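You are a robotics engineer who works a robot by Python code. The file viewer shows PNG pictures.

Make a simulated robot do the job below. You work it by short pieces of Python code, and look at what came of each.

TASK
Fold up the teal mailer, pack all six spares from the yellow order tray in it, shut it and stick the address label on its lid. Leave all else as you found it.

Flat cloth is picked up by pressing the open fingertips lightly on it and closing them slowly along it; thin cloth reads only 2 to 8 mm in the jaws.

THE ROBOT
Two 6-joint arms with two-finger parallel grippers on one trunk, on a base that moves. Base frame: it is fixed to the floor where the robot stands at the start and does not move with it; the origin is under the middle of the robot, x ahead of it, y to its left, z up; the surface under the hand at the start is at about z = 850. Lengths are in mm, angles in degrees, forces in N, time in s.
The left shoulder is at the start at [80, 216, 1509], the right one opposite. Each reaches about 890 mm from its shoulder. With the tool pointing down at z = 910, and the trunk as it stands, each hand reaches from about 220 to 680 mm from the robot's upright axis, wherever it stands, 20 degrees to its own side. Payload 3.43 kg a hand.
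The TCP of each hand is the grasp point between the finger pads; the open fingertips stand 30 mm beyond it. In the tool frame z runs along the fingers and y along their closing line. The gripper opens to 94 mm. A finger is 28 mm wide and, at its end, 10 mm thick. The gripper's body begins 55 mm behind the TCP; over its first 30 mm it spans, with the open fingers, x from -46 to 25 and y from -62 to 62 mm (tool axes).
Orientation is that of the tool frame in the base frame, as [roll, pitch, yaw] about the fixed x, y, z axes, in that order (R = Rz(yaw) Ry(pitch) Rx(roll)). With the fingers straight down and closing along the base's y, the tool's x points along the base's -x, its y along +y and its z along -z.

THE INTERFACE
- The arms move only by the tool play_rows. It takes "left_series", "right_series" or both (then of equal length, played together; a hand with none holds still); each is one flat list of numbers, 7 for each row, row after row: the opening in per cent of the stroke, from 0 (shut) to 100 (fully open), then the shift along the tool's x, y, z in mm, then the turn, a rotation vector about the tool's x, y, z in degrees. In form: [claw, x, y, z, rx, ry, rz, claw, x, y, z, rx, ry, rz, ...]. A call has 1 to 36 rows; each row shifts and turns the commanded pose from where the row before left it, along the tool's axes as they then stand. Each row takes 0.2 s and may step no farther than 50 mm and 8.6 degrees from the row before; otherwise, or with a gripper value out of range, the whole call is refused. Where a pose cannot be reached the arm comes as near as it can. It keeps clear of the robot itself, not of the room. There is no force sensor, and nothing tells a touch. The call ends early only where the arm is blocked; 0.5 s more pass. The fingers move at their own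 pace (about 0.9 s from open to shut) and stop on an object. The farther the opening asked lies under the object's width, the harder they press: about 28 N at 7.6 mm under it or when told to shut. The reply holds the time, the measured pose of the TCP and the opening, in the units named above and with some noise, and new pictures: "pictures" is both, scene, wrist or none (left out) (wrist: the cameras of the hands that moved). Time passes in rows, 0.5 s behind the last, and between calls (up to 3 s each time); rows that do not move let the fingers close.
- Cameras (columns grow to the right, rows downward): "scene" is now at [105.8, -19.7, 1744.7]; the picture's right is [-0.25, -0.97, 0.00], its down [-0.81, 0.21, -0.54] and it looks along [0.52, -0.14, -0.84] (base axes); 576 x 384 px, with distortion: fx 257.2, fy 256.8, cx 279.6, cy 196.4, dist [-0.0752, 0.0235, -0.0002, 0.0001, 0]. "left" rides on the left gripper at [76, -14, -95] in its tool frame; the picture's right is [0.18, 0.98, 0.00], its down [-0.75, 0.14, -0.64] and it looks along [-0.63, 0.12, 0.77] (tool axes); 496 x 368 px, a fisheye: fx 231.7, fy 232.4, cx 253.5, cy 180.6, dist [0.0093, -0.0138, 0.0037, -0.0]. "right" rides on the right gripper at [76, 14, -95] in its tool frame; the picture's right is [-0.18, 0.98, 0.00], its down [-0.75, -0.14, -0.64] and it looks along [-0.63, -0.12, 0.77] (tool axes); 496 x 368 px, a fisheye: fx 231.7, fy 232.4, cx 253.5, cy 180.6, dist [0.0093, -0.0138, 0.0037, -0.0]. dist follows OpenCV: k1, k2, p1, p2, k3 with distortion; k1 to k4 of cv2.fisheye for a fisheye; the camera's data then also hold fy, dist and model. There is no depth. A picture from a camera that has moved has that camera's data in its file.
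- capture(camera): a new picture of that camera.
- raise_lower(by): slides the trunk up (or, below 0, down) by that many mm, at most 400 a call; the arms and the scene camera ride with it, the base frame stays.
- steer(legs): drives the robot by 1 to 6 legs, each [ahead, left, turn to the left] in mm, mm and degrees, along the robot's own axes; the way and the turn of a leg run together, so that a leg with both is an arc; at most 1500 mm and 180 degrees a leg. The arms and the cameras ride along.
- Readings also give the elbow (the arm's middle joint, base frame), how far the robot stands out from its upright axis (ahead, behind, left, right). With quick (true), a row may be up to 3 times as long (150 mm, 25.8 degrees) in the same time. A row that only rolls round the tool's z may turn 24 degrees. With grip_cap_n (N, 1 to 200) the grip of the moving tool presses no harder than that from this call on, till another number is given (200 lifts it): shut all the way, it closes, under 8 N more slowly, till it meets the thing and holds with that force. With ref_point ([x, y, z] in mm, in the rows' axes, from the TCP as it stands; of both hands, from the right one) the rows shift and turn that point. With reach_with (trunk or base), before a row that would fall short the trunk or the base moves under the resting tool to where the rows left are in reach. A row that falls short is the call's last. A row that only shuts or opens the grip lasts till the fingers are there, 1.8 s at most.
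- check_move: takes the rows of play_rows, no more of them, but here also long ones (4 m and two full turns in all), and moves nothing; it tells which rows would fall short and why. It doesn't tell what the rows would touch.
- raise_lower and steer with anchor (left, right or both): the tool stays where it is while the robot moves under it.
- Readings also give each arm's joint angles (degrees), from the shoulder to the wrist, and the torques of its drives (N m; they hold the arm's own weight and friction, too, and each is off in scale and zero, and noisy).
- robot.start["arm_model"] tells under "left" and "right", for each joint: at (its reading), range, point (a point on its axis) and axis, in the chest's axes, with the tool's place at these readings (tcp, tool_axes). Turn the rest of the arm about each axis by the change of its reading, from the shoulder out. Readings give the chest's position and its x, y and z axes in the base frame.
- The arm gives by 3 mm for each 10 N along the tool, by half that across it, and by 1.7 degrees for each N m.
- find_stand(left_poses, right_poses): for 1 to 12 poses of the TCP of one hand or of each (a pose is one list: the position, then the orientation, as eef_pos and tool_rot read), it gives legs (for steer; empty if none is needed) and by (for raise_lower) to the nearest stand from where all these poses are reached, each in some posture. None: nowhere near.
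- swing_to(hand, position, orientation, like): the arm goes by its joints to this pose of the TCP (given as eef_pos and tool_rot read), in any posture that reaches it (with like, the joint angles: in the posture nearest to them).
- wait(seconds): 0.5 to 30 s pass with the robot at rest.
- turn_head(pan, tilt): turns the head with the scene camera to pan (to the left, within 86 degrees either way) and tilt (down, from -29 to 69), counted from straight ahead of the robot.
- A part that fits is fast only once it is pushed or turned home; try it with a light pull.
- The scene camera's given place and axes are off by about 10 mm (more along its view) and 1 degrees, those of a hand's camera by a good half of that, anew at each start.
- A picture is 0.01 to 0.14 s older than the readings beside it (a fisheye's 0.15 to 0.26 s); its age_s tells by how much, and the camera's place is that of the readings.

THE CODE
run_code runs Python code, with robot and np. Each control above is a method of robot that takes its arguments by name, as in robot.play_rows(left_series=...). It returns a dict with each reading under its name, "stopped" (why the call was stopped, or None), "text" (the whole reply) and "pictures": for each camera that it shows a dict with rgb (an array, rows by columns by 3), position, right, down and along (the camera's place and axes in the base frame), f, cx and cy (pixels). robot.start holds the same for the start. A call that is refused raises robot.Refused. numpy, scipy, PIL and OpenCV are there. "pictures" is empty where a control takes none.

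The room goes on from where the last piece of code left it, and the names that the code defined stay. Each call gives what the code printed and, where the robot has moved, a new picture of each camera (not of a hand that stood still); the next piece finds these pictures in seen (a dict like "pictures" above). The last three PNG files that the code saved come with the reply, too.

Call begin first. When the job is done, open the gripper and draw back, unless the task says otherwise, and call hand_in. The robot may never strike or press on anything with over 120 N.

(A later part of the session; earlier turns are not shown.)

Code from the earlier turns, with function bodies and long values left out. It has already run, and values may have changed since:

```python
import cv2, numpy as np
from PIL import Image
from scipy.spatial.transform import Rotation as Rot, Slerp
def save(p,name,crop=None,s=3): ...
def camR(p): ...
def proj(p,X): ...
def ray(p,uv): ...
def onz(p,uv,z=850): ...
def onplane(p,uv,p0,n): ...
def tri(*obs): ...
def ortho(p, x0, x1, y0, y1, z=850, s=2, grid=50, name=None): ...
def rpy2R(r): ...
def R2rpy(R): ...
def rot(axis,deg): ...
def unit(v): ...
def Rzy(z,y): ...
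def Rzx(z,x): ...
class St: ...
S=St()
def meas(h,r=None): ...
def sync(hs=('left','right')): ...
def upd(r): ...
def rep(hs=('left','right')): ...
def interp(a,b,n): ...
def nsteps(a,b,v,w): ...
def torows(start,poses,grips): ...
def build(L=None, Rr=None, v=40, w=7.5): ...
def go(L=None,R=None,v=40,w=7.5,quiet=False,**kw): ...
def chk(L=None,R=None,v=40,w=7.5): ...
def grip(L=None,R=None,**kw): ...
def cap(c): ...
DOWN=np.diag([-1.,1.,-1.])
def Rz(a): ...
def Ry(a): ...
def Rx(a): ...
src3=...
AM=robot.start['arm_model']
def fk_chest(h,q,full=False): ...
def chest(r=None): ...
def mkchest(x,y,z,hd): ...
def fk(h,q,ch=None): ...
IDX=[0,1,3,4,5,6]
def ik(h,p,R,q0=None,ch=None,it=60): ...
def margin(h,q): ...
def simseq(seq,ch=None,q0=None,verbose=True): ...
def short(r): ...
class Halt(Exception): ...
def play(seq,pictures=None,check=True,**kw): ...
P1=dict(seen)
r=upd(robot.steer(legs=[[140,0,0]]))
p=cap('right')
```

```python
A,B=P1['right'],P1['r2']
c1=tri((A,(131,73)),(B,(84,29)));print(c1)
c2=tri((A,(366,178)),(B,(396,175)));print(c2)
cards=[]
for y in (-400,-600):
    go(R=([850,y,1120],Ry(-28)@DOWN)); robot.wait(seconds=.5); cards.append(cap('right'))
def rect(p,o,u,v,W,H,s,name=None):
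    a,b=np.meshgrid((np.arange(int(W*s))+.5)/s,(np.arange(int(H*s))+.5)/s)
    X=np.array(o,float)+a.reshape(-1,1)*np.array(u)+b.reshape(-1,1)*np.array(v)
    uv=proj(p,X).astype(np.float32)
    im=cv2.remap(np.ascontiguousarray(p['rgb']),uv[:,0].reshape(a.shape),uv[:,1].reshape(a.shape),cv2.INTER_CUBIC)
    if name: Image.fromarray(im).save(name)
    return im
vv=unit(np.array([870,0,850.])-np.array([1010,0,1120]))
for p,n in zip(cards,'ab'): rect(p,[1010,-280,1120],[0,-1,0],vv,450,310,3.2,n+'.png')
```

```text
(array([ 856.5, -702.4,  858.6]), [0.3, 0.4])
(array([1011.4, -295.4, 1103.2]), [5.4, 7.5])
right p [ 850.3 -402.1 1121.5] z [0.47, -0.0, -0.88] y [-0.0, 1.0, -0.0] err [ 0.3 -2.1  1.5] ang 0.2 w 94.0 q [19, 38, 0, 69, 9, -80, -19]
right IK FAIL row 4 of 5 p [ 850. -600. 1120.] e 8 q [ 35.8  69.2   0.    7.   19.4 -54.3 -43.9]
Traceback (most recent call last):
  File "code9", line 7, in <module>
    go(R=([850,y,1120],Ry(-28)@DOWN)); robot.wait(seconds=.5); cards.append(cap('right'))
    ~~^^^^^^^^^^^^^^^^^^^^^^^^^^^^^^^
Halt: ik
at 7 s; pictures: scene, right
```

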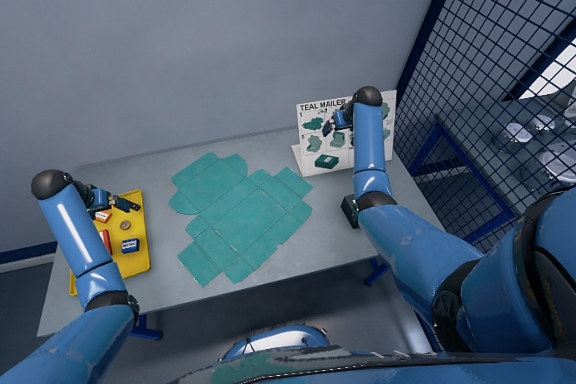

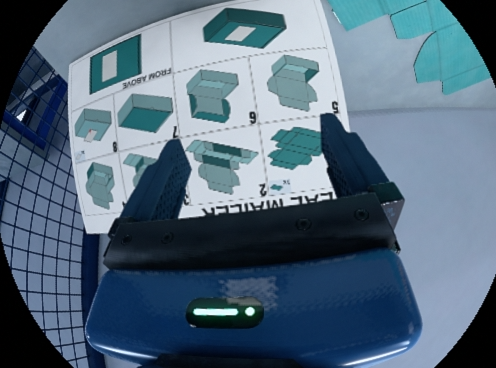

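```python
go(R=([800,-580,1080],Ry(-35)@DOWN)); robot.wait(seconds=.5); cards.append(cap('right'))
def rect(p,o,u,v,W,H,s,name=None):
    a,b=np.meshgrid((np.arange(int(W*s))+.5)/s,(np.arange(int(H*s))+.5)/s)
    X=np.array(o,float)+a.reshape(-1,1)*np.array(u)+b.reshape(-1,1)*np.array(v)
    uv=proj(p,X).astype(np.float32)
    im=cv2.remap(np.ascontiguousarray(p['rgb']),uv[:,0].reshape(a.shape),uv[:,1].reshape(a.shape),cv2.INTER_CUBIC)
    if name: Image.fromarray(im).save(name)
    return im
vv=unit(np.array([855,0,855.])-np.array([1010,0,1120]))
for p,n in zip(cards,'ab'): rect(p,[1010,-270,1120],[0,-1,0],vv,450,320,3.2,n+'.png')
```

```text
right p [ 801.5 -579.2 1083.1] z [0.57, 0.0, -0.82] y [-0.0, 1.0, 0.0] err [1.5 0.8 3.1] ang 0.3 w 94.0 q [38, 42, 0, 52, 22, -67, -42]
at 9 s; pictures: scene, right, a.png, b.png
```

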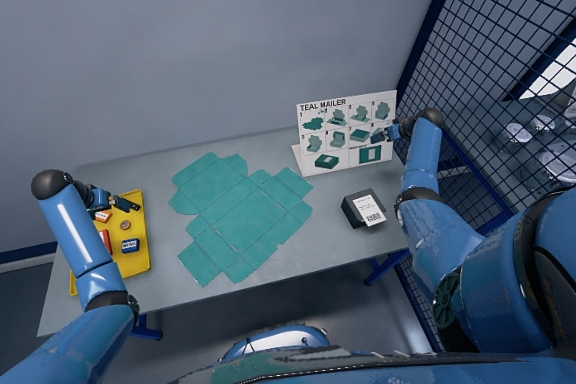

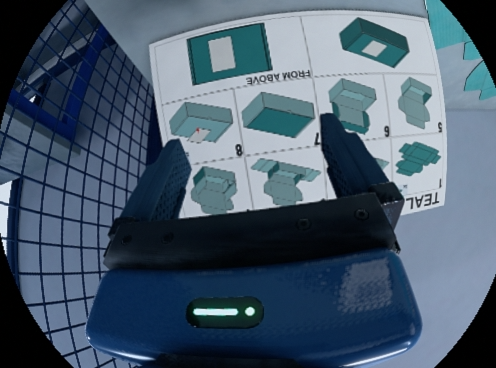

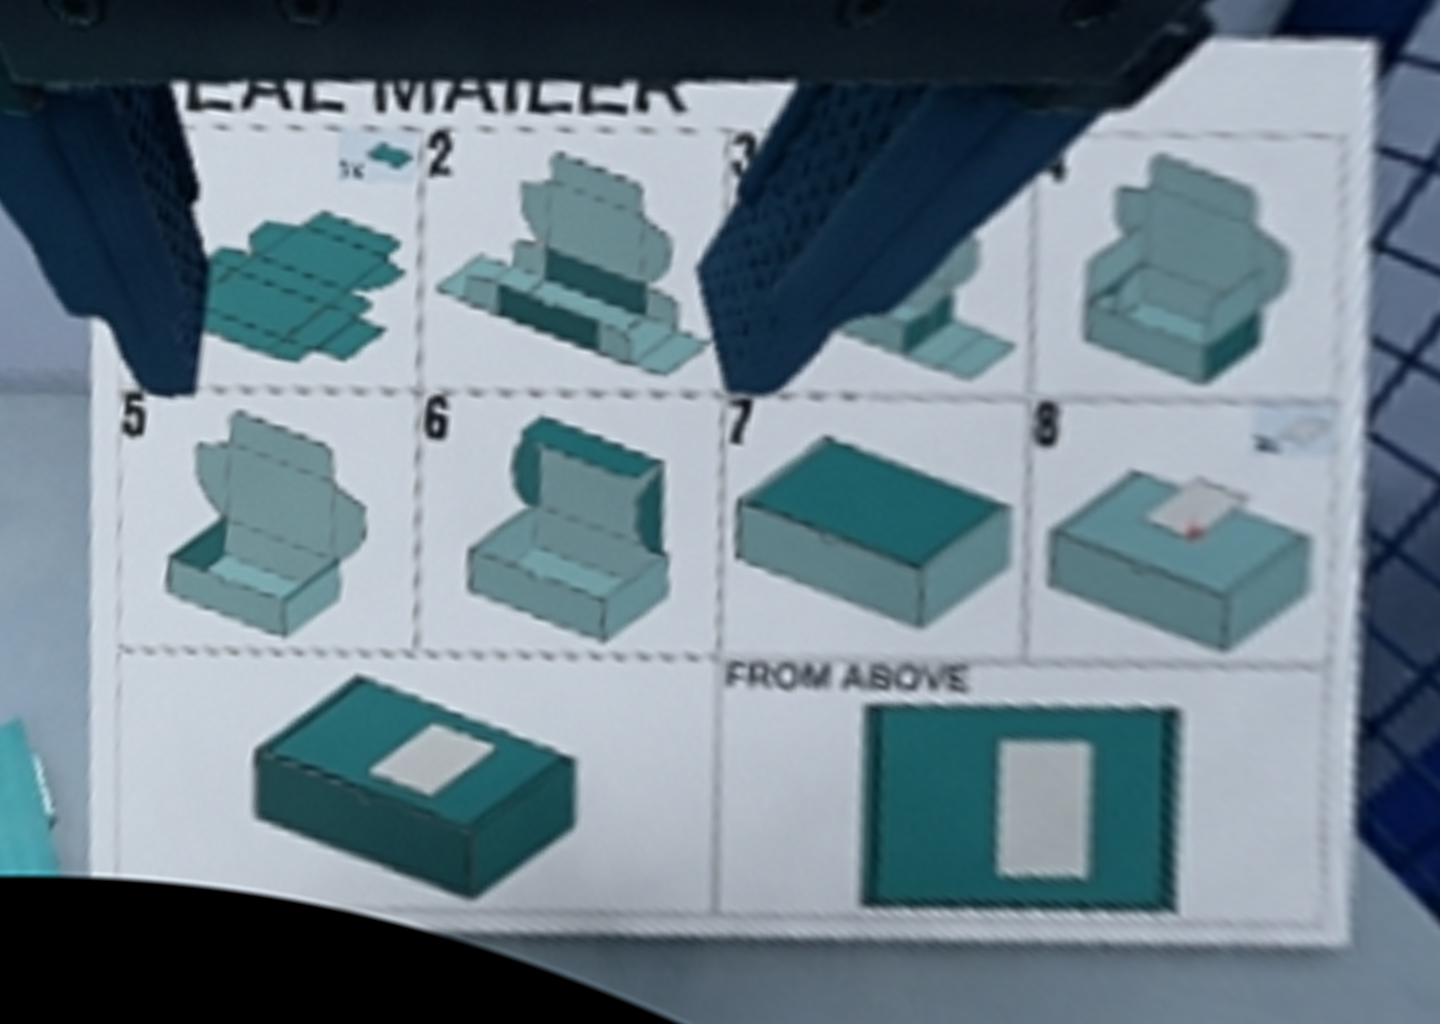

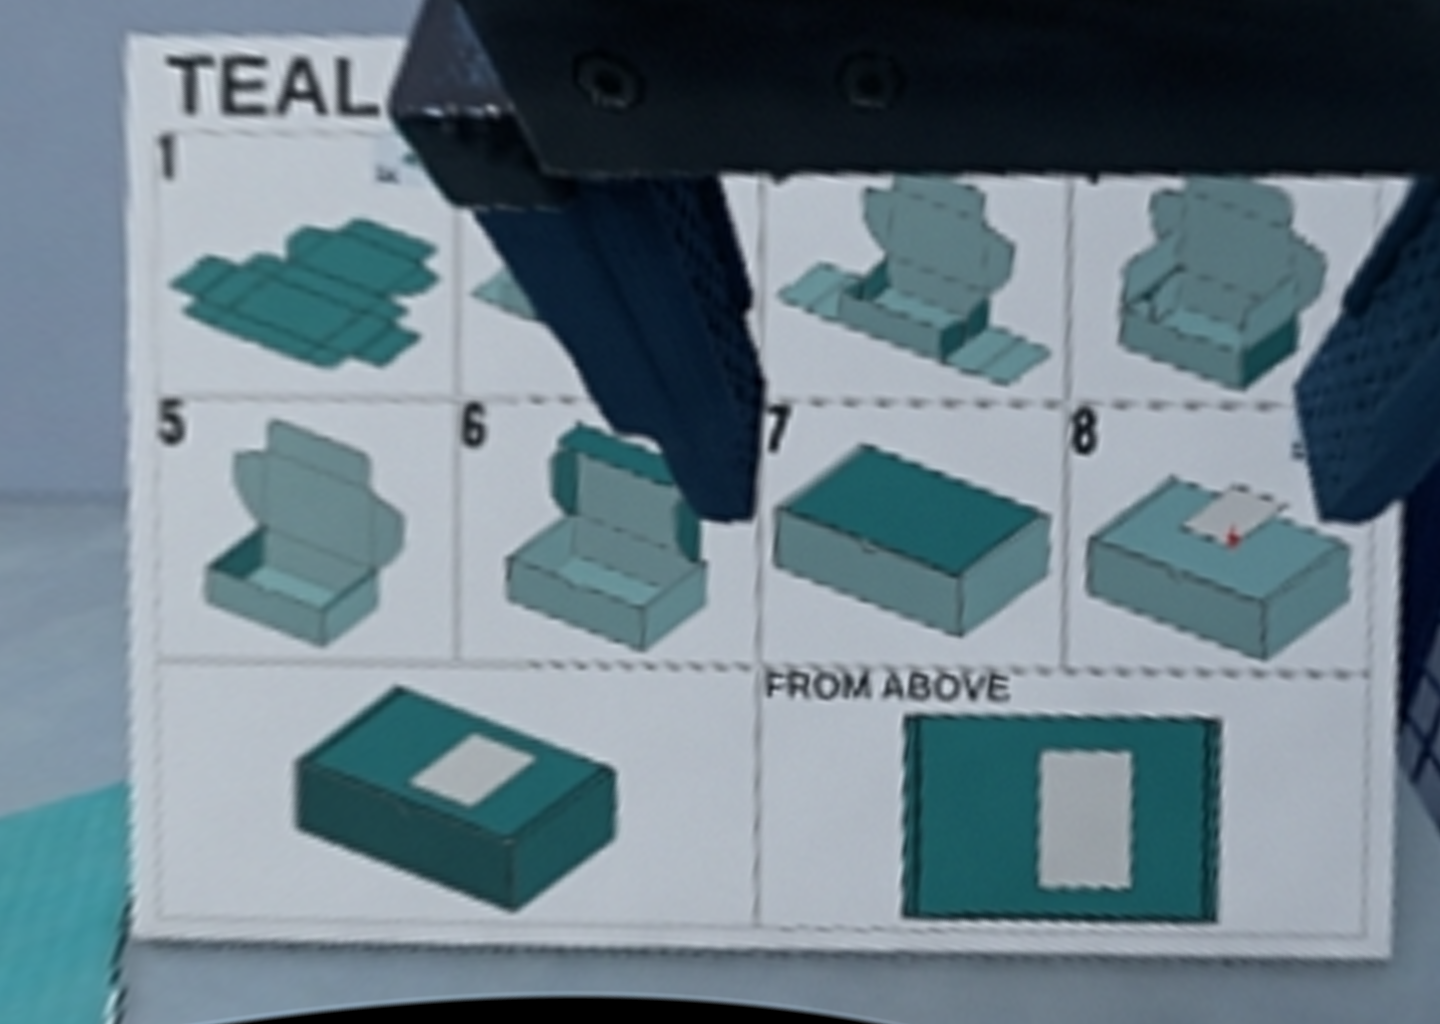

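```python
CAL={'left':[],'right':[],'scene':[]}
def shot(h):
    robot.wait(seconds=.5)
    r=upd(robot.capture(camera=h)); p=r['pictures'][h]
    p['cam']=h
    if h!='scene': p['tcp']=meas(h)
    p['ch']=chest(); p['head']=S.last.get('head pan, tilt')
    return p
go(R=([680,-420,1100],DOWN))
views=[([680,100,1050],0,0),([760,60,1020],30,0),([700,0,960],30,0),([720,180,1000],-50,0),([760,-60,1000],80,0),([780,60,1080],120,-10),([640,60,940],0,-20)]
for p,yaw,t in views:
    try:
        go(L=(p,Ry(t)@Rz(yaw)@DOWN)); CAL['left'].append(shot('left'))
    except Halt as e: print('skip',p)
def sheet(ps,name,cols=3,s=1):
    ims=[cv2.resize(np.ascontiguousarray(p['rgb'] if isinstance(p,dict) else p),None,fx=s,fy=s,interpolation=cv2.INTER_CUBIC) for p in ps]
    H=max(i.shape[0] for i in ims);W=max(i.shape[1] for i in ims)
    rows=(len(ims)+cols-1)//cols
    out=np.zeros((H*rows,W*min(cols,len(ims)),3),np.uint8)
    for k,i in enumerate(ims): out[k//cols*H:k//cols*H+i.shape[0],k%cols*W:k%cols*W+i.shape[1]]=i
    Image.fromarray(out).save(name)
sheet(CAL['left'],'a.png')
print(robot.capture(camera='left').keys())
```

```text
right small margin 0.0 [  23.8   27.4    0.    87.7   -0.1 -115.   -23.7]
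right p [ 682.1 -417.8 1099.1] z [0.01, -0.01, -1.0] y [0.01, 1.0, -0.01] err [ 2.1  2.2 -0.9] ang 0.5 w 94.0 q [24, 27, 0, 87, 0, -114, -23]
left p [ 680.5  100.2 1050. ] z [-0.0, -0.0, -1.0] y [0.0, 1.0, -0.0] err [0.5 0.2 0. ] ang 0.2 w 94.0 q [-14, 21, 0, 89, 0, -110, 14]
left p [ 763.7   60.5 1018.5] z [0.0, -0.0, -1.0] y [-0.5, 0.87, -0.0] err [ 3.7  0.5 -1.5] ang 0.0 w 94.0 q [-16, 37, 0, 57, 0, -94, 46]
left p [701.6  -2.  957.8] z [0.0, 0.0, -1.0] y [-0.5, 0.87, -0.0] err [ 1.6 -2.  -2.2] ang 0.1 w 94.0 q [-24, 30, 0, 57, 0, -87, 54]
left p [ 720.2  178.1 1000.6] z [-0.01, -0.0, -1.0] y [0.77, 0.64, -0.01] err [ 0.2 -1.9  0.6] ang 0.5 w 94.0 q [-4, 25, 0, 74, 0, -99, -46]
left p [761.8 -61.8 998.9] z [-0.01, -0.0, -1.0] y [-0.98, 0.17, 0.01] err [ 1.8 -1.8 -1.1] ang 0.4 w 94.0 q [-27, 53, 0, 22, 0, -76, 107]
left p [ 783.1   57.6 1079.9] z [0.17, 0.0, -0.99] y [-0.85, -0.5, -0.15] err [ 3.1 -2.4 -0.1] ang 0.2 w 94.0 q [-17, 34, 0, 71, -3, -96, 136]
left p [642.8  61.1 939.1] z [0.34, -0.0, -0.94] y [0.01, 1.0, -0.0] err [ 2.8  1.1 -0.9] ang 0.3 w 94.0 q [-24, 5, 0, 88, -8, -75, 24]
dict_keys(['stopped', 'text', 'taken', 'pictures'])
at 31 s; pictures: scene, right, left, a.png
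```

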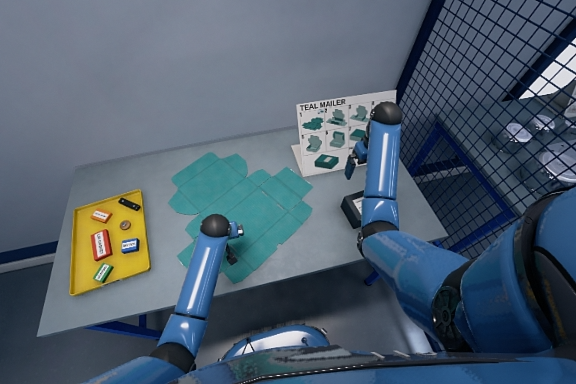

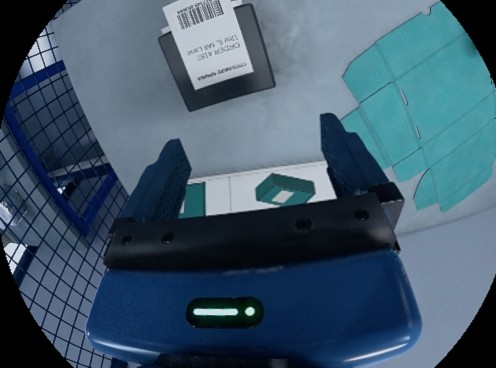

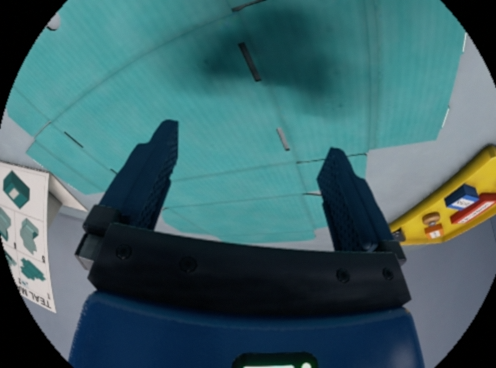

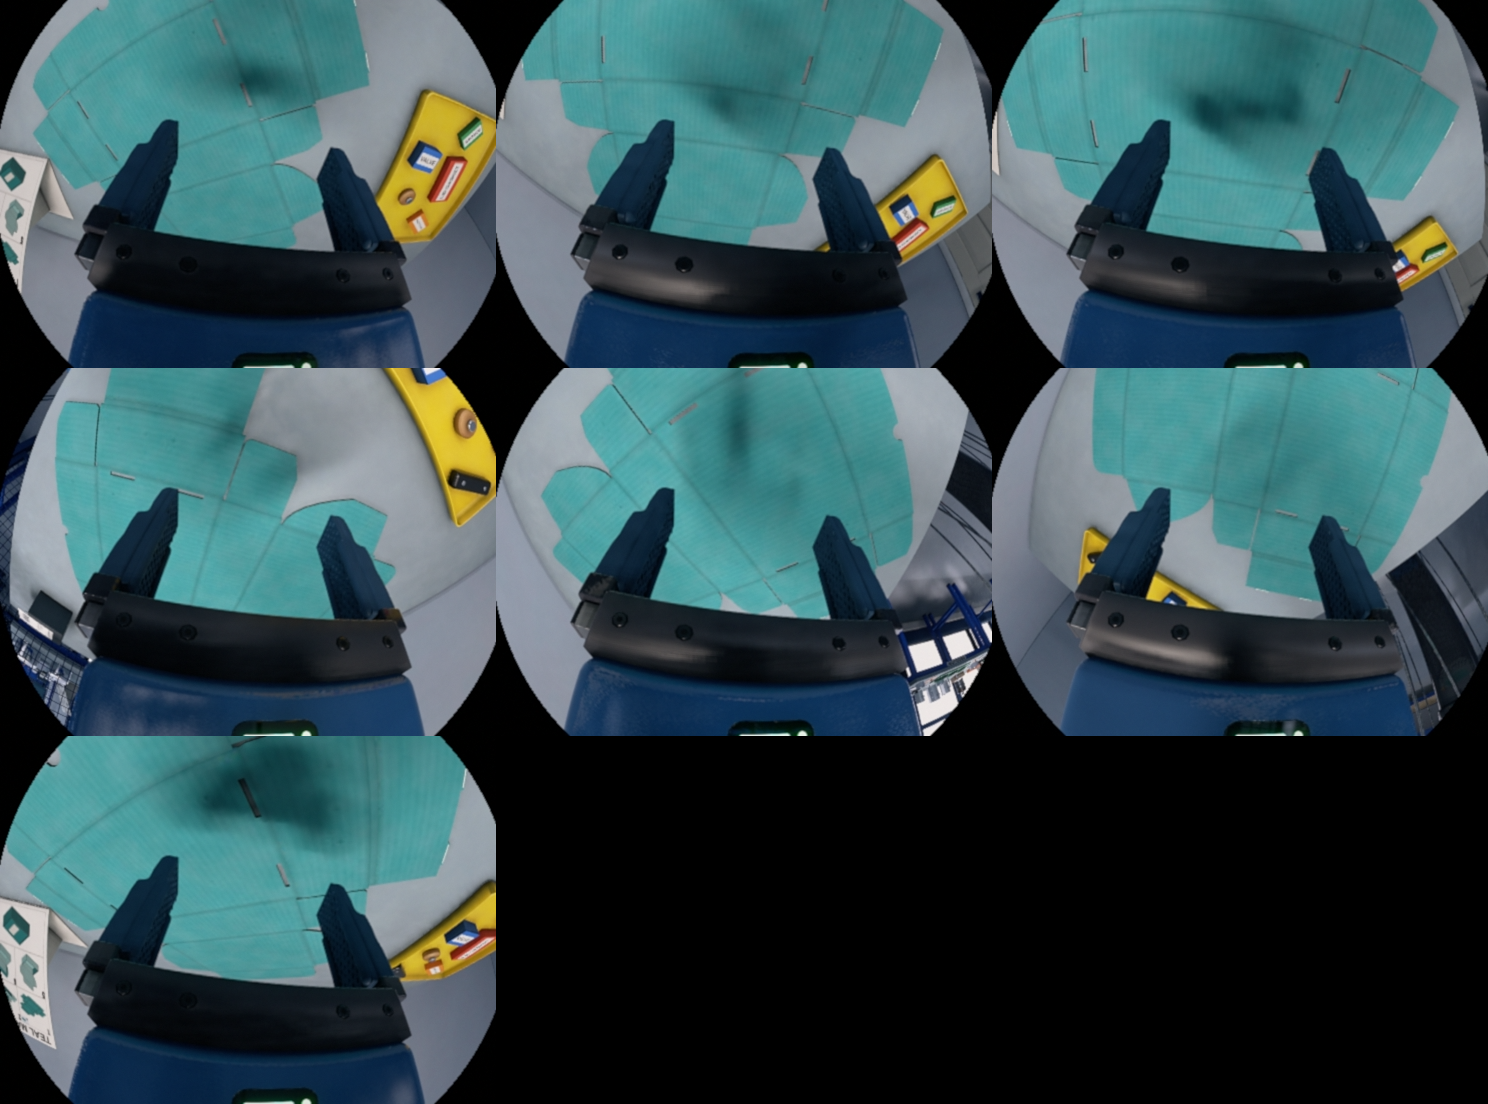

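```python
X=[];C=[];Tq=[];Q=[]
for i in range(10):
    r=upd(robot.wait(seconds=.5)); X.append(list(r['left_eef_pos'])+list(r['chest position'])); C.append(robot.capture(camera='left')['pictures']['left']['position']);Tq.append(r['left_joint torques']);Q.append(r['left_joint angles'])
print(np.array(X),np.array(C),np.std(Tq,0).round(3).tolist(),np.std(Q,0).round(3).tolist(),S.cmd['left'][0])
views=[([600,60,1020],30,0),([600,120,960],30,0),([860,130,1000],30,-15)]
for p,yaw,t in views:
    try:
        go(L=(p,Ry(t)@Rz(yaw)@DOWN)); CAL['left'].append(shot('left'))
    except Halt as e: print('skip',p)
go(L=([650,400,1080],DOWN))
views=[([640,-100,1040],30,0),([620,-170,960],30,0),([760,-120,980],30,0),([740,-190,1000],110,0),([700,0,1020],-60,0),([780,-40,1060],-120,-10),([620,-40,940],0,-20),([860,20,1000],30,-25)]
for p,yaw,t in views:
    try:
        go(R=(p,Ry(t)@Rz(yaw)@DOWN)); CAL['right'].append(shot('right'))
    except Halt as e: print('skip',p)
go(R=([600,-430,1080],DOWN))
CAL['scene'].append(shot('scene'))
sheet(CAL['right'],'a.png')
```

```text
[[ 643.7   60.2  939.2  140.1   -0.  1507.4]
 [ 643.6   60.3  939.2  140.    -0.  1507.4]
 [ 643.6   60.3  939.2  140.    -0.  1507.4]
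 [ 643.6   60.3  939.2  140.    -0.  1507.4]
 [ 643.6   60.3  939.2  140.    -0.  1507.4]
 [ 643.6   60.3  939.2  140.    -0.  1507.4]
 [ 643.6   60.3  939.2  140.    -0.  1507.4]
 [ 643.6   60.3  939.2  140.    -0.  1507.4]
 [ 643.6   60.3  939.2  140.    -0.  1507.4]
 [ 643.6   60.3  939.2  140.    -0.  1507.4]] [[ 540.4   46.9 1001.5]
 [ 540.3   46.9 1001.5]
 [ 540.3   46.9 1001.5]
 [ 540.3   46.9 1001.5]
 [ 540.3   46.9 1001.5]
 [ 540.3   46.9 1001.5]
 [ 540.3   46.9 1001.5]
 [ 540.3   46.9 1001.5]
 [ 540.3   46.9 1001.5]
 [ 540.3   46.9 1001.5]] [0.248, 0.2, 0.183, 0.236, 0.03, 0.026, 0.045] [0.0, 0.0, 0.0, 0.0, 0.0, 0.0, 0.0] [640.  60. 940.]
left p [ 602.2   60.7 1021.4] z [-0.0, 0.0, -1.0] y [-0.5, 0.87, 0.0] err [2.2 0.7 1.4] ang 0.1 w 94.0 q [-22, 10, 0, 98, 0, -109, 52]
left p [600.3 123.6 956.1] z [-0.0, 0.0, -1.0] y [-0.5, 0.87, 0.0] err [ 0.3  3.6 -3.9] ang 0.3 w 94.0 q [-14, 6, 0, 93, 0, -98, 43]
left p [860.4 131.  999.4] z [0.25, 0.0, -0.97] y [-0.48, 0.87, -0.12] err [ 0.4  1.  -0.6] ang 0.5 w 94.0 q [-8, 46, 0, 34, -2, -66, 39]
left small margin 0.0 [  23.2   21.1    0.    94.     0.  -115.   -23.3]
left p [ 649.   399.5 1080.2] z [0.01, 0.0, -1.0] y [-0.0, 1.0, 0.0] err [-1.  -0.5  0.2] ang 0.5 w 94.0 q [23, 21, 0, 94, 0, -115, -23]
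right IK FAIL row 0 of 9 p [ 675.6 -384.4 1093.3] e 3 q [  20.5   24.4    0.    91.2   -0.  -115.   -23.7]
skip [640, -100, 1040]
right small margin 1.0 [  21.1   23.7    0.    90.3   -0.  -114.   -24.7]
right p [ 620.3 -166.9  960.1] z [-0.0, -0.0, -1.0] y [-0.5, 0.87, -0.0] err [0.3 3.1 0.1] ang 0.2 w 94.0 q [-7, 8, 0, 91, 0, -99, -23]
right p [ 763.  -121.   982.4] z [-0.0, 0.0, -1.0] y [-0.5, 0.87, 0.0] err [ 3.  -1.   2.4] ang 0.2 w 94.0 q [-10, 34, 0, 54, 0, -89, -20]
right p [ 740.1 -189.   999. ] z [-0.0, -0.0, -1.0] y [-0.94, -0.35, 0.0] err [ 0.1  1.  -1. ] ang 0.3 w 94.0 q [-3, 28, 0, 69, 0, -97, -107]
right p [ 699.8    2.1 1019.8] z [-0.0, 0.0, -1.0] y [0.87, 0.5, -0.0] err [-0.2  2.1 -0.2] ang 0.2 w 94.0 q [-24, 29, 0, 71, 0, -100, 84]
right p [ 780.3  -40.1 1059.3] z [0.17, -0.0, -0.99] y [0.86, -0.5, 0.15] err [ 0.3 -0.1 -0.7] ang 0.5 w 94.0 q [-18, 35, 0, 68, -3, -93, 138]
right p [619.3 -41.6 940.7] z [0.35, -0.0, -0.94] y [-0.0, 1.0, -0.0] err [-0.7 -1.6  0.7] ang 0.3 w 94.0 q [-28, 2, 0, 92, -10, -76, 28]
right p [ 862.    22.4 1000.1] z [0.43, 0.0, -0.9] y [-0.45, 0.87, -0.21] err [2.  2.4 0.1] ang 0.2 w 94.0 q [-23, 54, 0, 17, -13, -48, 0]
right IK FAIL row 13 of 14 p [ 600. -430. 1080.] e 12 q [  29.6   16.3    0.   101.1    0.  -115.   -29.5]
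Traceback (most recent call last):
  File "code12", line 17, in <module>
    go(R=([600,-430,1080],DOWN))
    ~~^^^^^^^^^^^^^^^^^^^^^^^^^^
Halt: ik
at 68 s; pictures: scene, right, left
```

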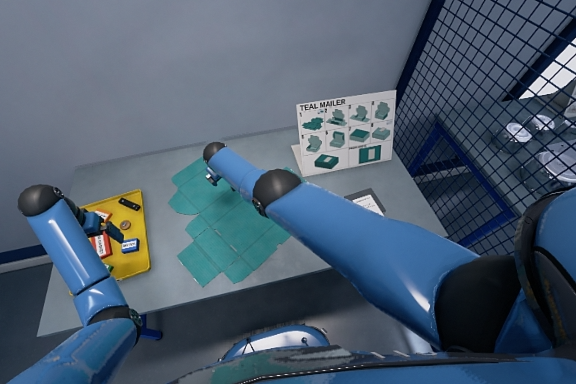

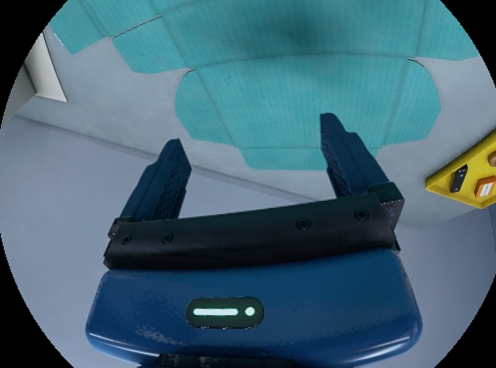

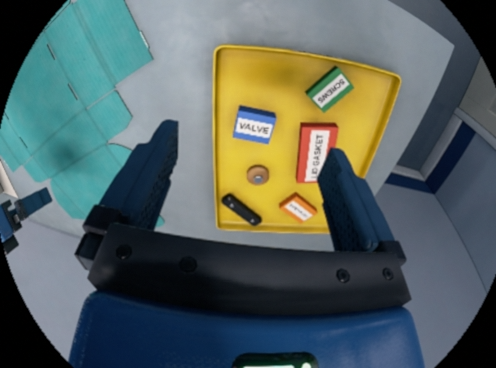

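```python
go(R=([640,-430,1050],Ry(-10)@DOWN))
CAL['scene'].append(shot('scene'))
def borthos(p,B,a0,a1,b0,b1,z=852,s=2,grid=50):
    # B=(x,y,yaw); a along blank x (to lid), b to left
    R=Rz(B[2]); o=np.array([B[0],B[1],z])+R@[a1,b1,0]
    im=rect(p,o,R@[0,-1,0],R@[-1,0,0],b1-b0,a1-a0,s)
    if grid:
        for x in np.arange(np.ceil(a0/grid)*grid,a1,grid):
            r=int((a1-x)*s); cv2.putText(im,str(int(x)),(2,r-2),0,.45,(255,255,0),1)
            for y in np.arange(np.ceil(b0/grid)*grid,b1,grid):
                cv2.drawMarker(im,(int((b1-y)*s),r),(255,0,0),cv2.MARKER_CROSS,7,1)
        for y in np.arange(np.ceil(b0/grid)*grid,b1,grid):
            cv2.putText(im,str(int(y)),(int((b1-y)*s)-10,12),0,.45,(255,255,0),1)
    return im
B0=(736,-28,31)
Image.fromarray(borthos(CAL['left'][7],B0,-180,420,-320,320,s=2.2)).save('a.png')
Image.fromarray(borthos(CAL['right'][0],B0,-180,220,-320,120,s=3)).save('b.png')
Image.fromarray(borthos(CAL['left'][9],B0,60,420,-240,240,s=3)).save('c.png')
```

```text
right p [ 639.8 -429.7 1048.4] z [0.17, 0.0, -0.98] y [-0.0, 1.0, -0.0] err [-0.2  0.3 -1.6] ang 0.2 w 94.0 q [29, 15, 0, 96, 5, -103, -28]
at 72 s; pictures: scene, right, a.png, b.png, c.png
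```

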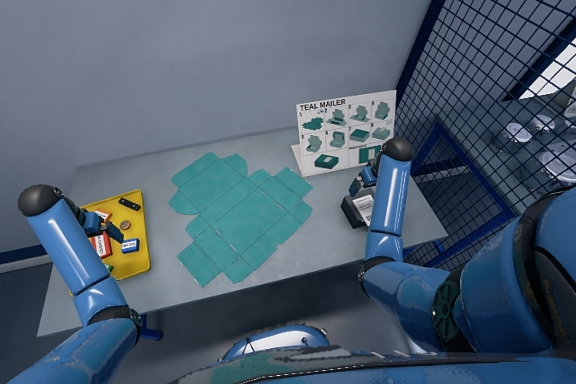

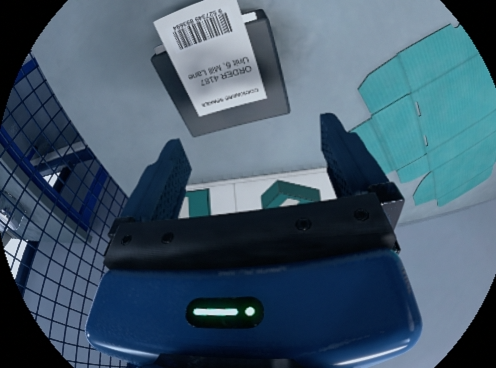

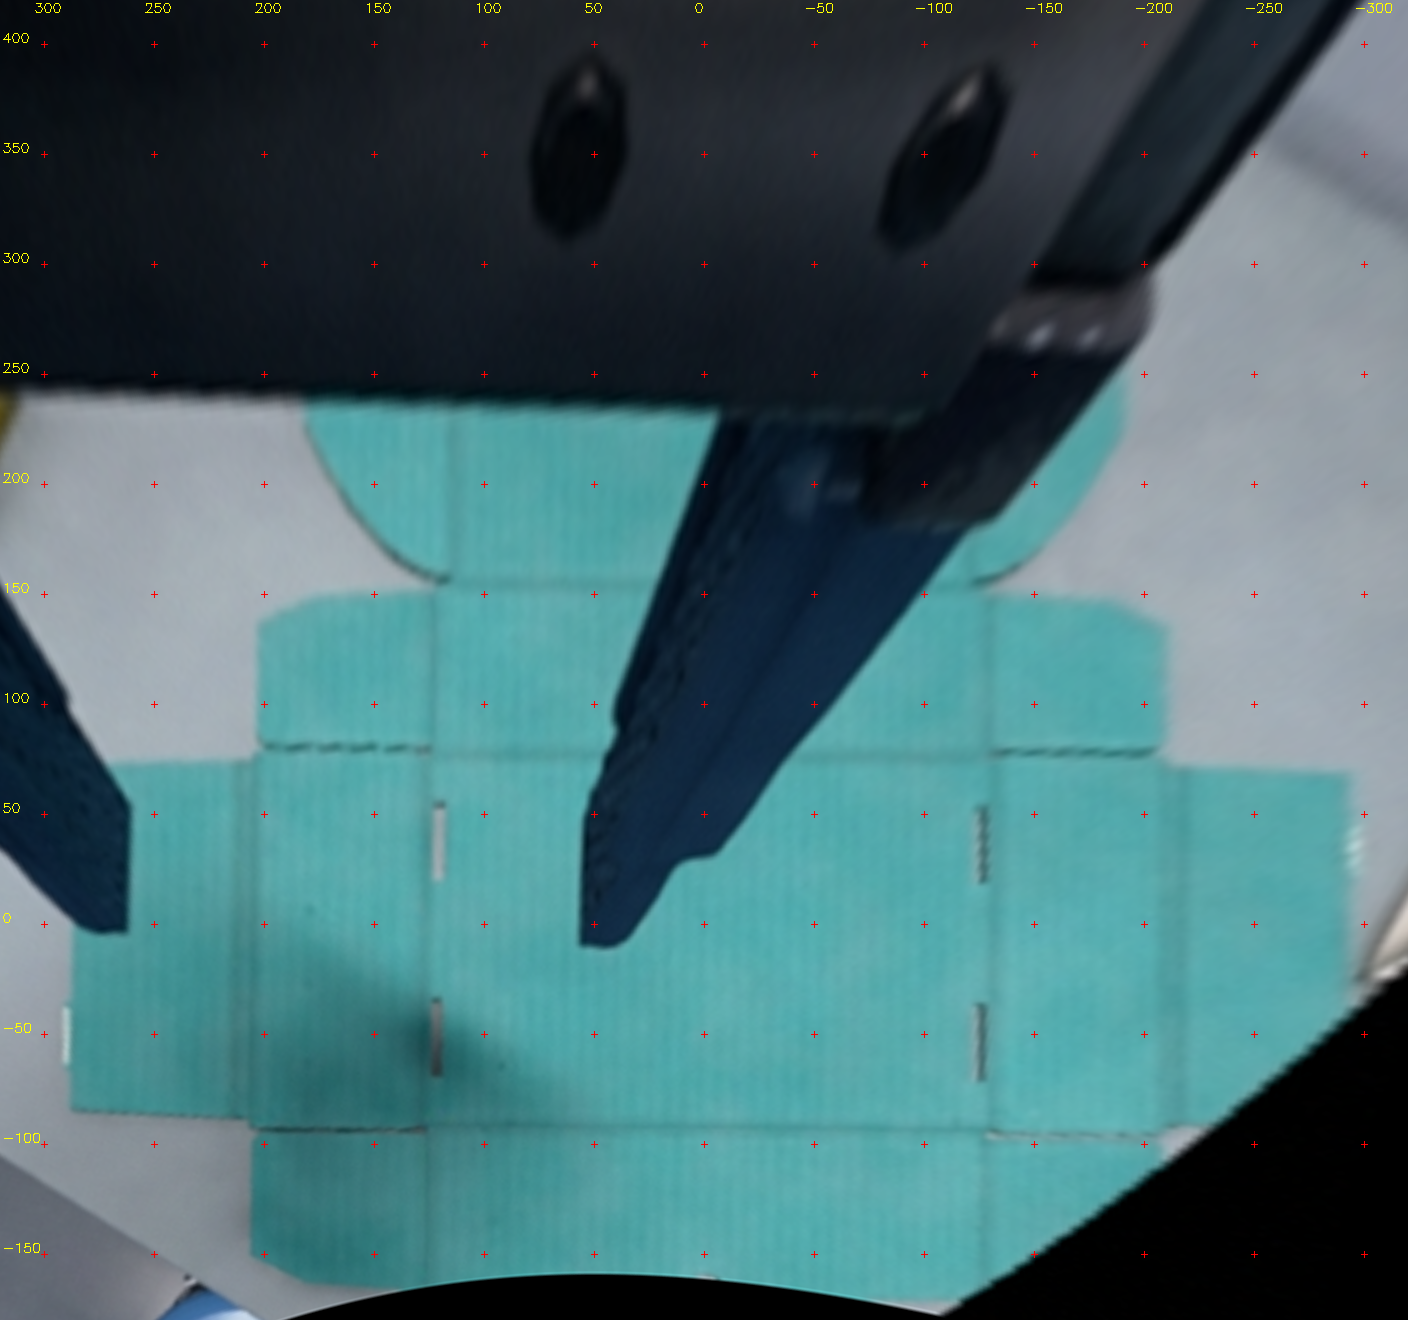

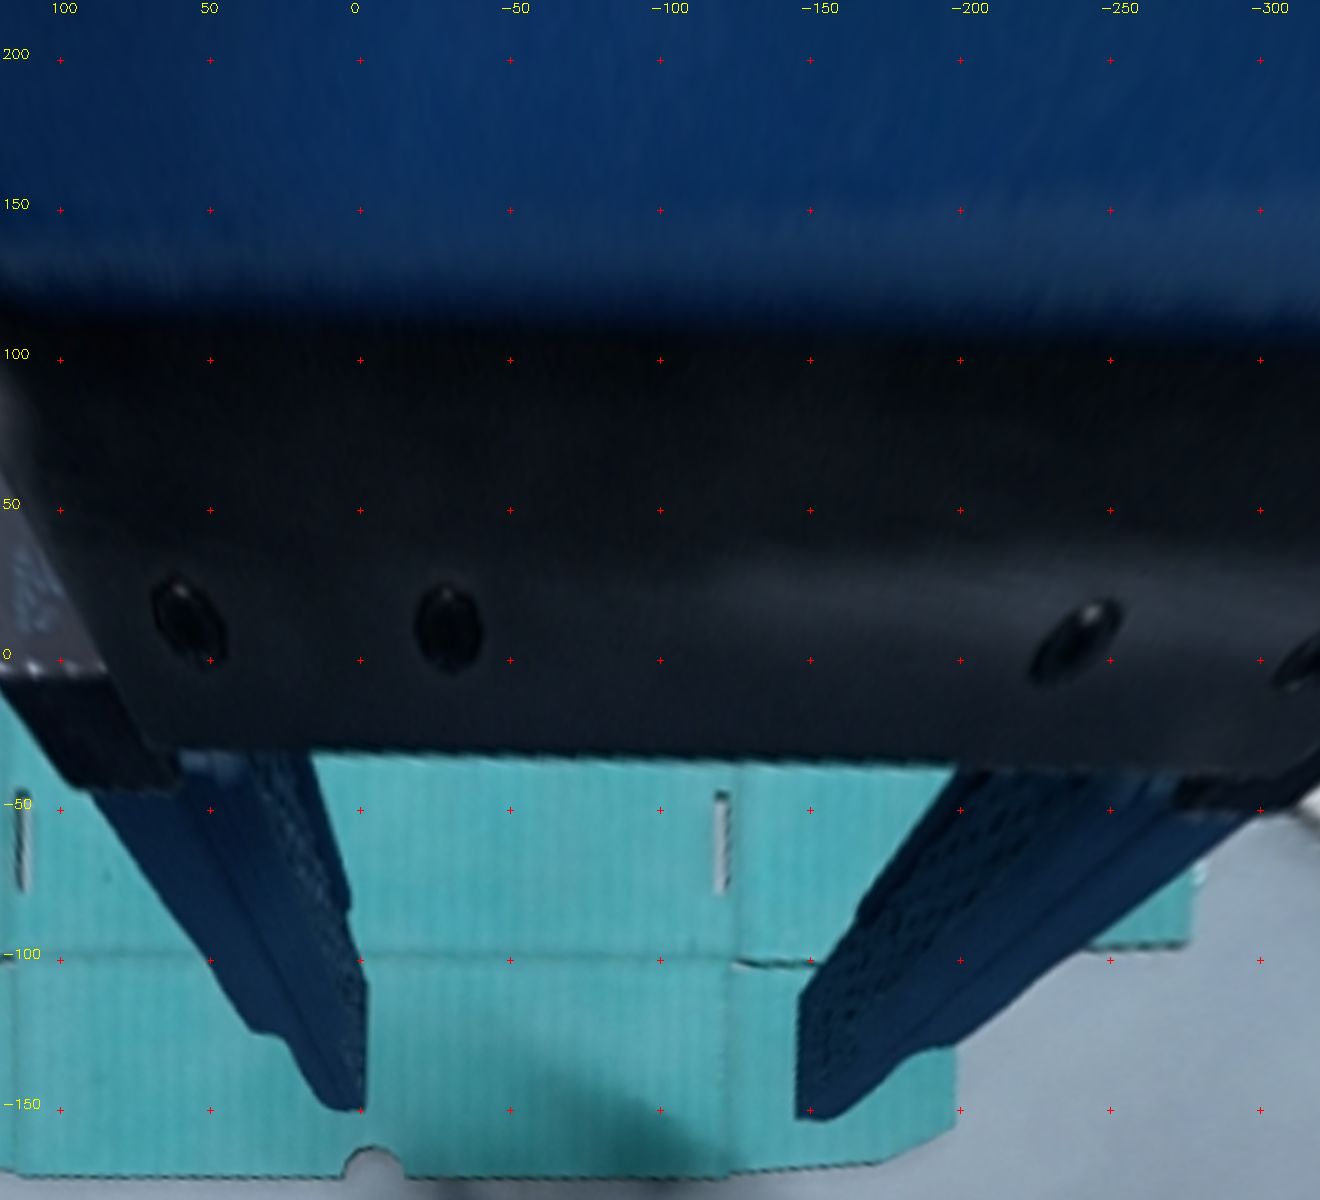

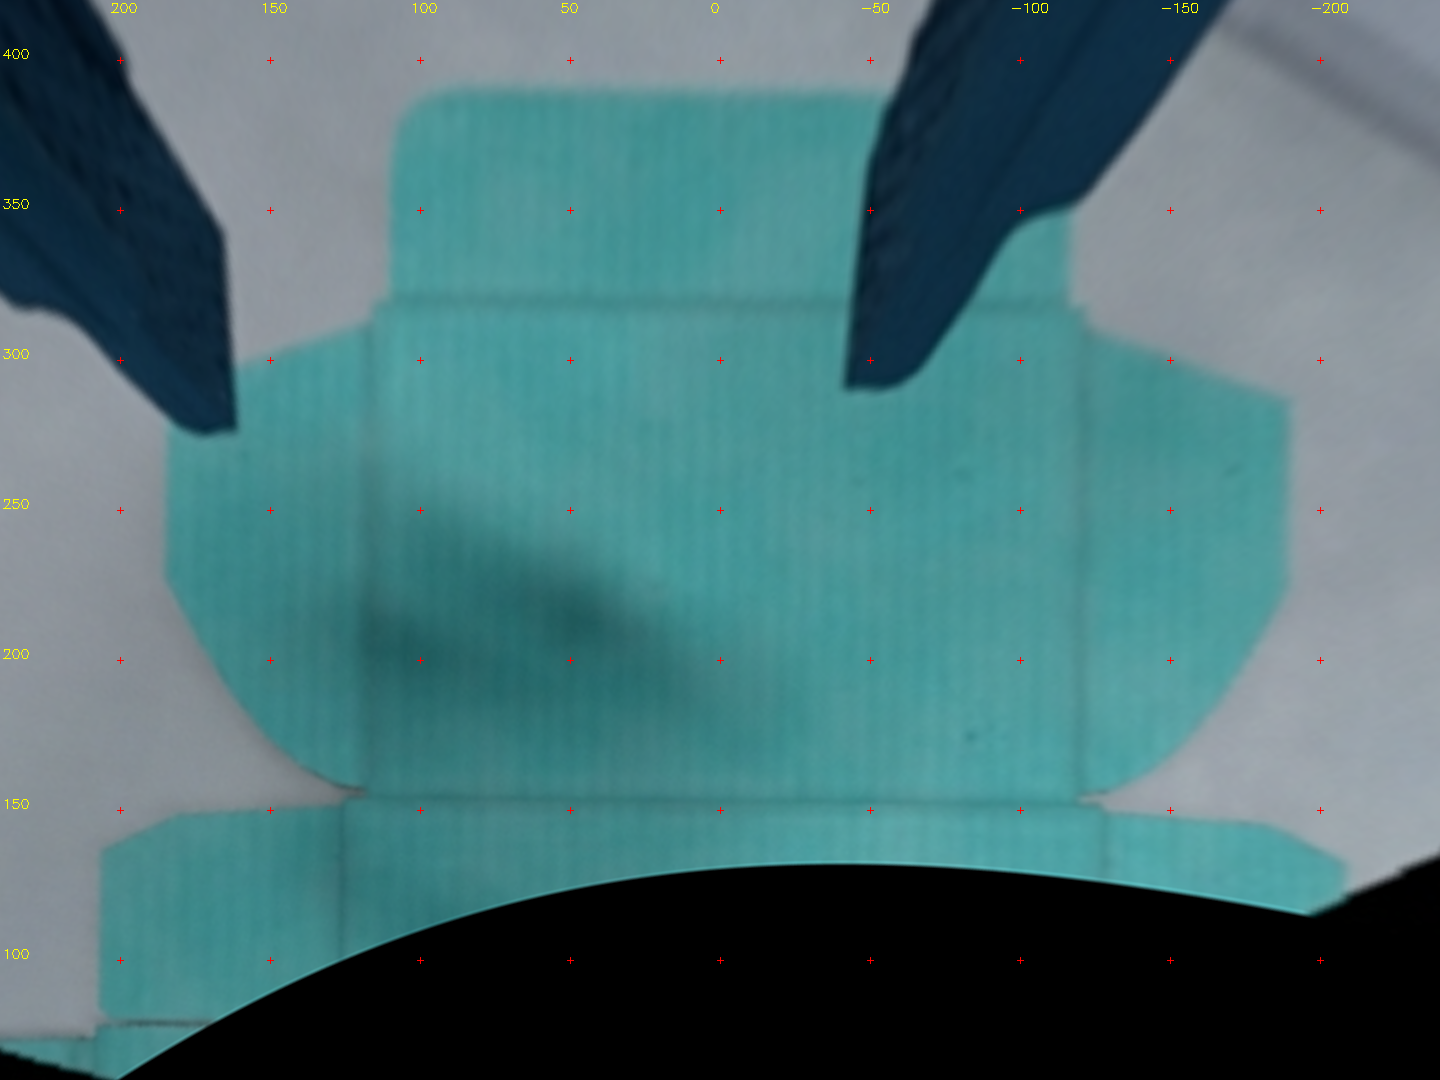

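```python
go(L=[([700,100,1000],DOWN,0),([700,20,900],DOWN,0)])
CAL['left'].append(shot('left'))
for z in (892,888,886,884,882,880,878,876,874):
    r=go(L=([700,20,z],),v=5,quiet=True)
    p,R=meas('left'); print(z,p,r['left_joint torques'],r['chest position'])
    if p[2]-z>4.5: break
```

```text
left small margin 1.0 [  18.3   19.5    0.    94.5   -0.  -114.   -18.4]
left p [698.6  21.  898.8] z [0.0, 0.0, -1.0] y [0.0, 1.0, 0.0] err [-1.4  1.  -1.2] ang 0.2 w 0.4 q [-22, 31, 0, 44, 0, -76, 22]
892 [700.4  20.9 890.5] [-1.43, 15.84, 0.2, 5.97, -0.01, -0.09, -0.01] [138.6, 0.3, 1508.1]
888 [700.5  22.7 885.6] [-1.48, 16.39, 0.51, 6.37, 0.02, -0.21, 0.01] [138.8, 0.1, 1508.1]
886 [701.6  23.  884.4] [-1.27, 16.73, 0.19, 5.57, 0.01, -0.12, -0.04] [138.6, 0.1, 1508.1]
884 [700.6  20.5 884.1] [-1.54, 16.32, 0.29, 4.79, 0.27, -0.2, 0.0] [138.1, 0.4, 1508.2]
882 [700.6  20.5 884. ] [-1.59, 14.37, 0.23, 4.23, 0.34, 0.44, 0.01] [138.3, 0.0, 1508.4]
880 [700.5  20.5 884. ] [-1.55, 12.99, 0.35, 2.99, 0.46, 0.54, -0.07] [137.9, 0.1, 1508.4]
878 [700.6  20.5 884. ] [-1.75, 11.49, 0.06, 2.58, 0.45, 1.17, -0.06] [136.2, 1.3, 1509.1]
at 79 s; pictures: scene, left
```

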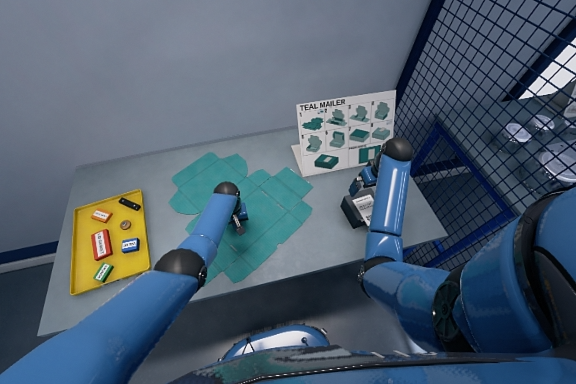

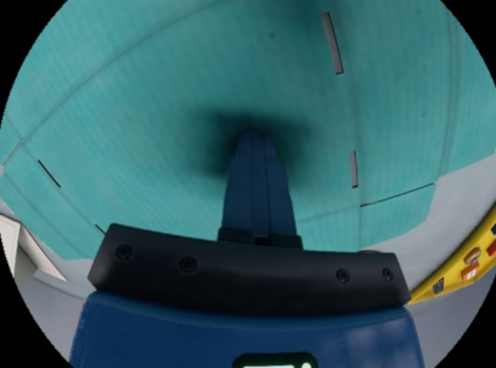

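```python
CAL['left'].append(shot('left'))
go(L=[([700,20,920],),([740,280,920],),([740,280,890],)],quiet=True)
def touch(h,d=[0,0,-1],step=2,n=12,thr=4,pr=True):
    d=unit(d)
    for i in range(n):
        t=(S.cmd[h][0]+d*step,)
        r=go(**{'L' if h=='left' else 'R':t},v=5,quiet=True)
        p,R=meas(h);e=(S.cmd[h][0]-p)@d
        if pr: print(S.cmd[h][0],p,r[h+'_joint torques'])
        if e>thr: return p
touch('left')
go(L=[([740,280,950],),([650,330,1020],)],quiet=True)
go(R=[([680,-200,1000],DOWN,0),([700,-100,900],DOWN)],quiet=True)
CAL['right'].append(shot('right'))
go(R=([700,-100,890],),quiet=True)
touch('right')
CAL['right'].append(shot('right'))
go(R=[([700,-100,920],),([560,-200,920],),([560,-200,888],)],quiet=True)
touch('right')
go(R=([560,-200,960],))
```

```text
[740. 280. 888.] [737.2 279.5 882.9] [-1.47, 16.98, -0.01, 6.06, -0.02, -0.21, -0.09]
[740. 280. 886.] [738.6 278.8 881.5] [-1.62, 16.7, 0.15, 5.71, -0.02, -0.33, -0.04]
[740. 280. 884.] [739.  278.2 881.9] [-1.95, 17.25, 0.06, 5.66, 0.0, -0.15, 0.0]
[740. 280. 882.] [740.1 278.8 880.6] [-1.79, 16.66, 0.19, 5.25, 0.06, 0.03, -0.06]
[740. 280. 880.] [740.1 278.8 880.6] [-1.64, 15.35, 0.05, 4.27, 0.12, 0.12, 0.03]
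[740. 280. 878.] [740.1 278.8 880.6] [-1.09, 13.24, -0.08, 4.21, -0.15, 0.41, -0.05]
[740. 280. 876.] [740.1 278.8 880.6] [-1.39, 14.12, 0.21, 4.05, -0.33, 1.22, 0.03]
[ 700. -100.  888.] [699.2 -99.9 888.5] [0.68, 17.23, -1.28, 5.18, 0.01, 0.19, 0.05]
[ 700. -100.  886.] [698.6 -98.6 886. ] [0.7, 17.27, -0.7, 5.86, -0.08, 0.12, 0.1]
[ 700. -100.  884.] [700.1 -99.1 883.1] [0.88, 17.87, -0.86, 5.28, -0.04, 0.08, 0.03]
[ 700. -100.  882.] [700.4 -99.2 883.1] [0.67, 17.11, -0.77, 5.43, 0.0, 0.24, 0.0]
[ 700. -100.  880.] [700.3 -99.2 883. ] [0.73, 15.17, -0.93, 3.47, 0.03, 0.4, 0.06]
[ 700. -100.  878.] [700.4 -99.2 883. ] [0.38, 14.4, -1.31, 3.48, 0.03, 1.04, 0.01]
[ 560. -200.  886.] [ 558.1 -199.4  885.4] [0.67, 8.87, -0.68, 6.24, -0.03, 0.07, -0.03]
[ 560. -200.  884.] [ 557.5 -200.1  883.3] [0.75, 9.54, -0.88, 5.99, -0.01, 0.01, -0.06]
[ 560. -200.  882.] [ 557.9 -198.2  881.9] [0.56, 9.25, -1.26, 5.86, -0.01, 0.04, 0.04]
[ 560. -200.  880.] [ 559.5 -198.2  880.8] [0.66, 9.48, -1.12, 5.32, -0.04, 0.17, 0.03]
[ 560. -200.  878.] [ 557.9 -199.   879.5] [0.4, 8.53, -0.91, 4.93, 0.09, 0.41, -0.06]
[ 560. -200.  876.] [ 557.9 -199.   879.5] [1.74, 7.42, -1.06, 3.17, -0.57, 0.49, -0.07]
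[ 560. -200.  874.] [ 557.9 -199.   879.5] [0.99, 6.03, -1.12, 2.39, -0.3, 0.71, -0.05]
right p [ 559.6 -198.7  961.3] z [-0.0, -0.01, -1.0] y [-0.0, 1.0, -0.01] err [-0.4  1.3  1.3] ang 0.3 w 0.1 q [-3, -2, 0, 103, 0, -101, 3]
at 101 s; pictures: scene, right, left
```

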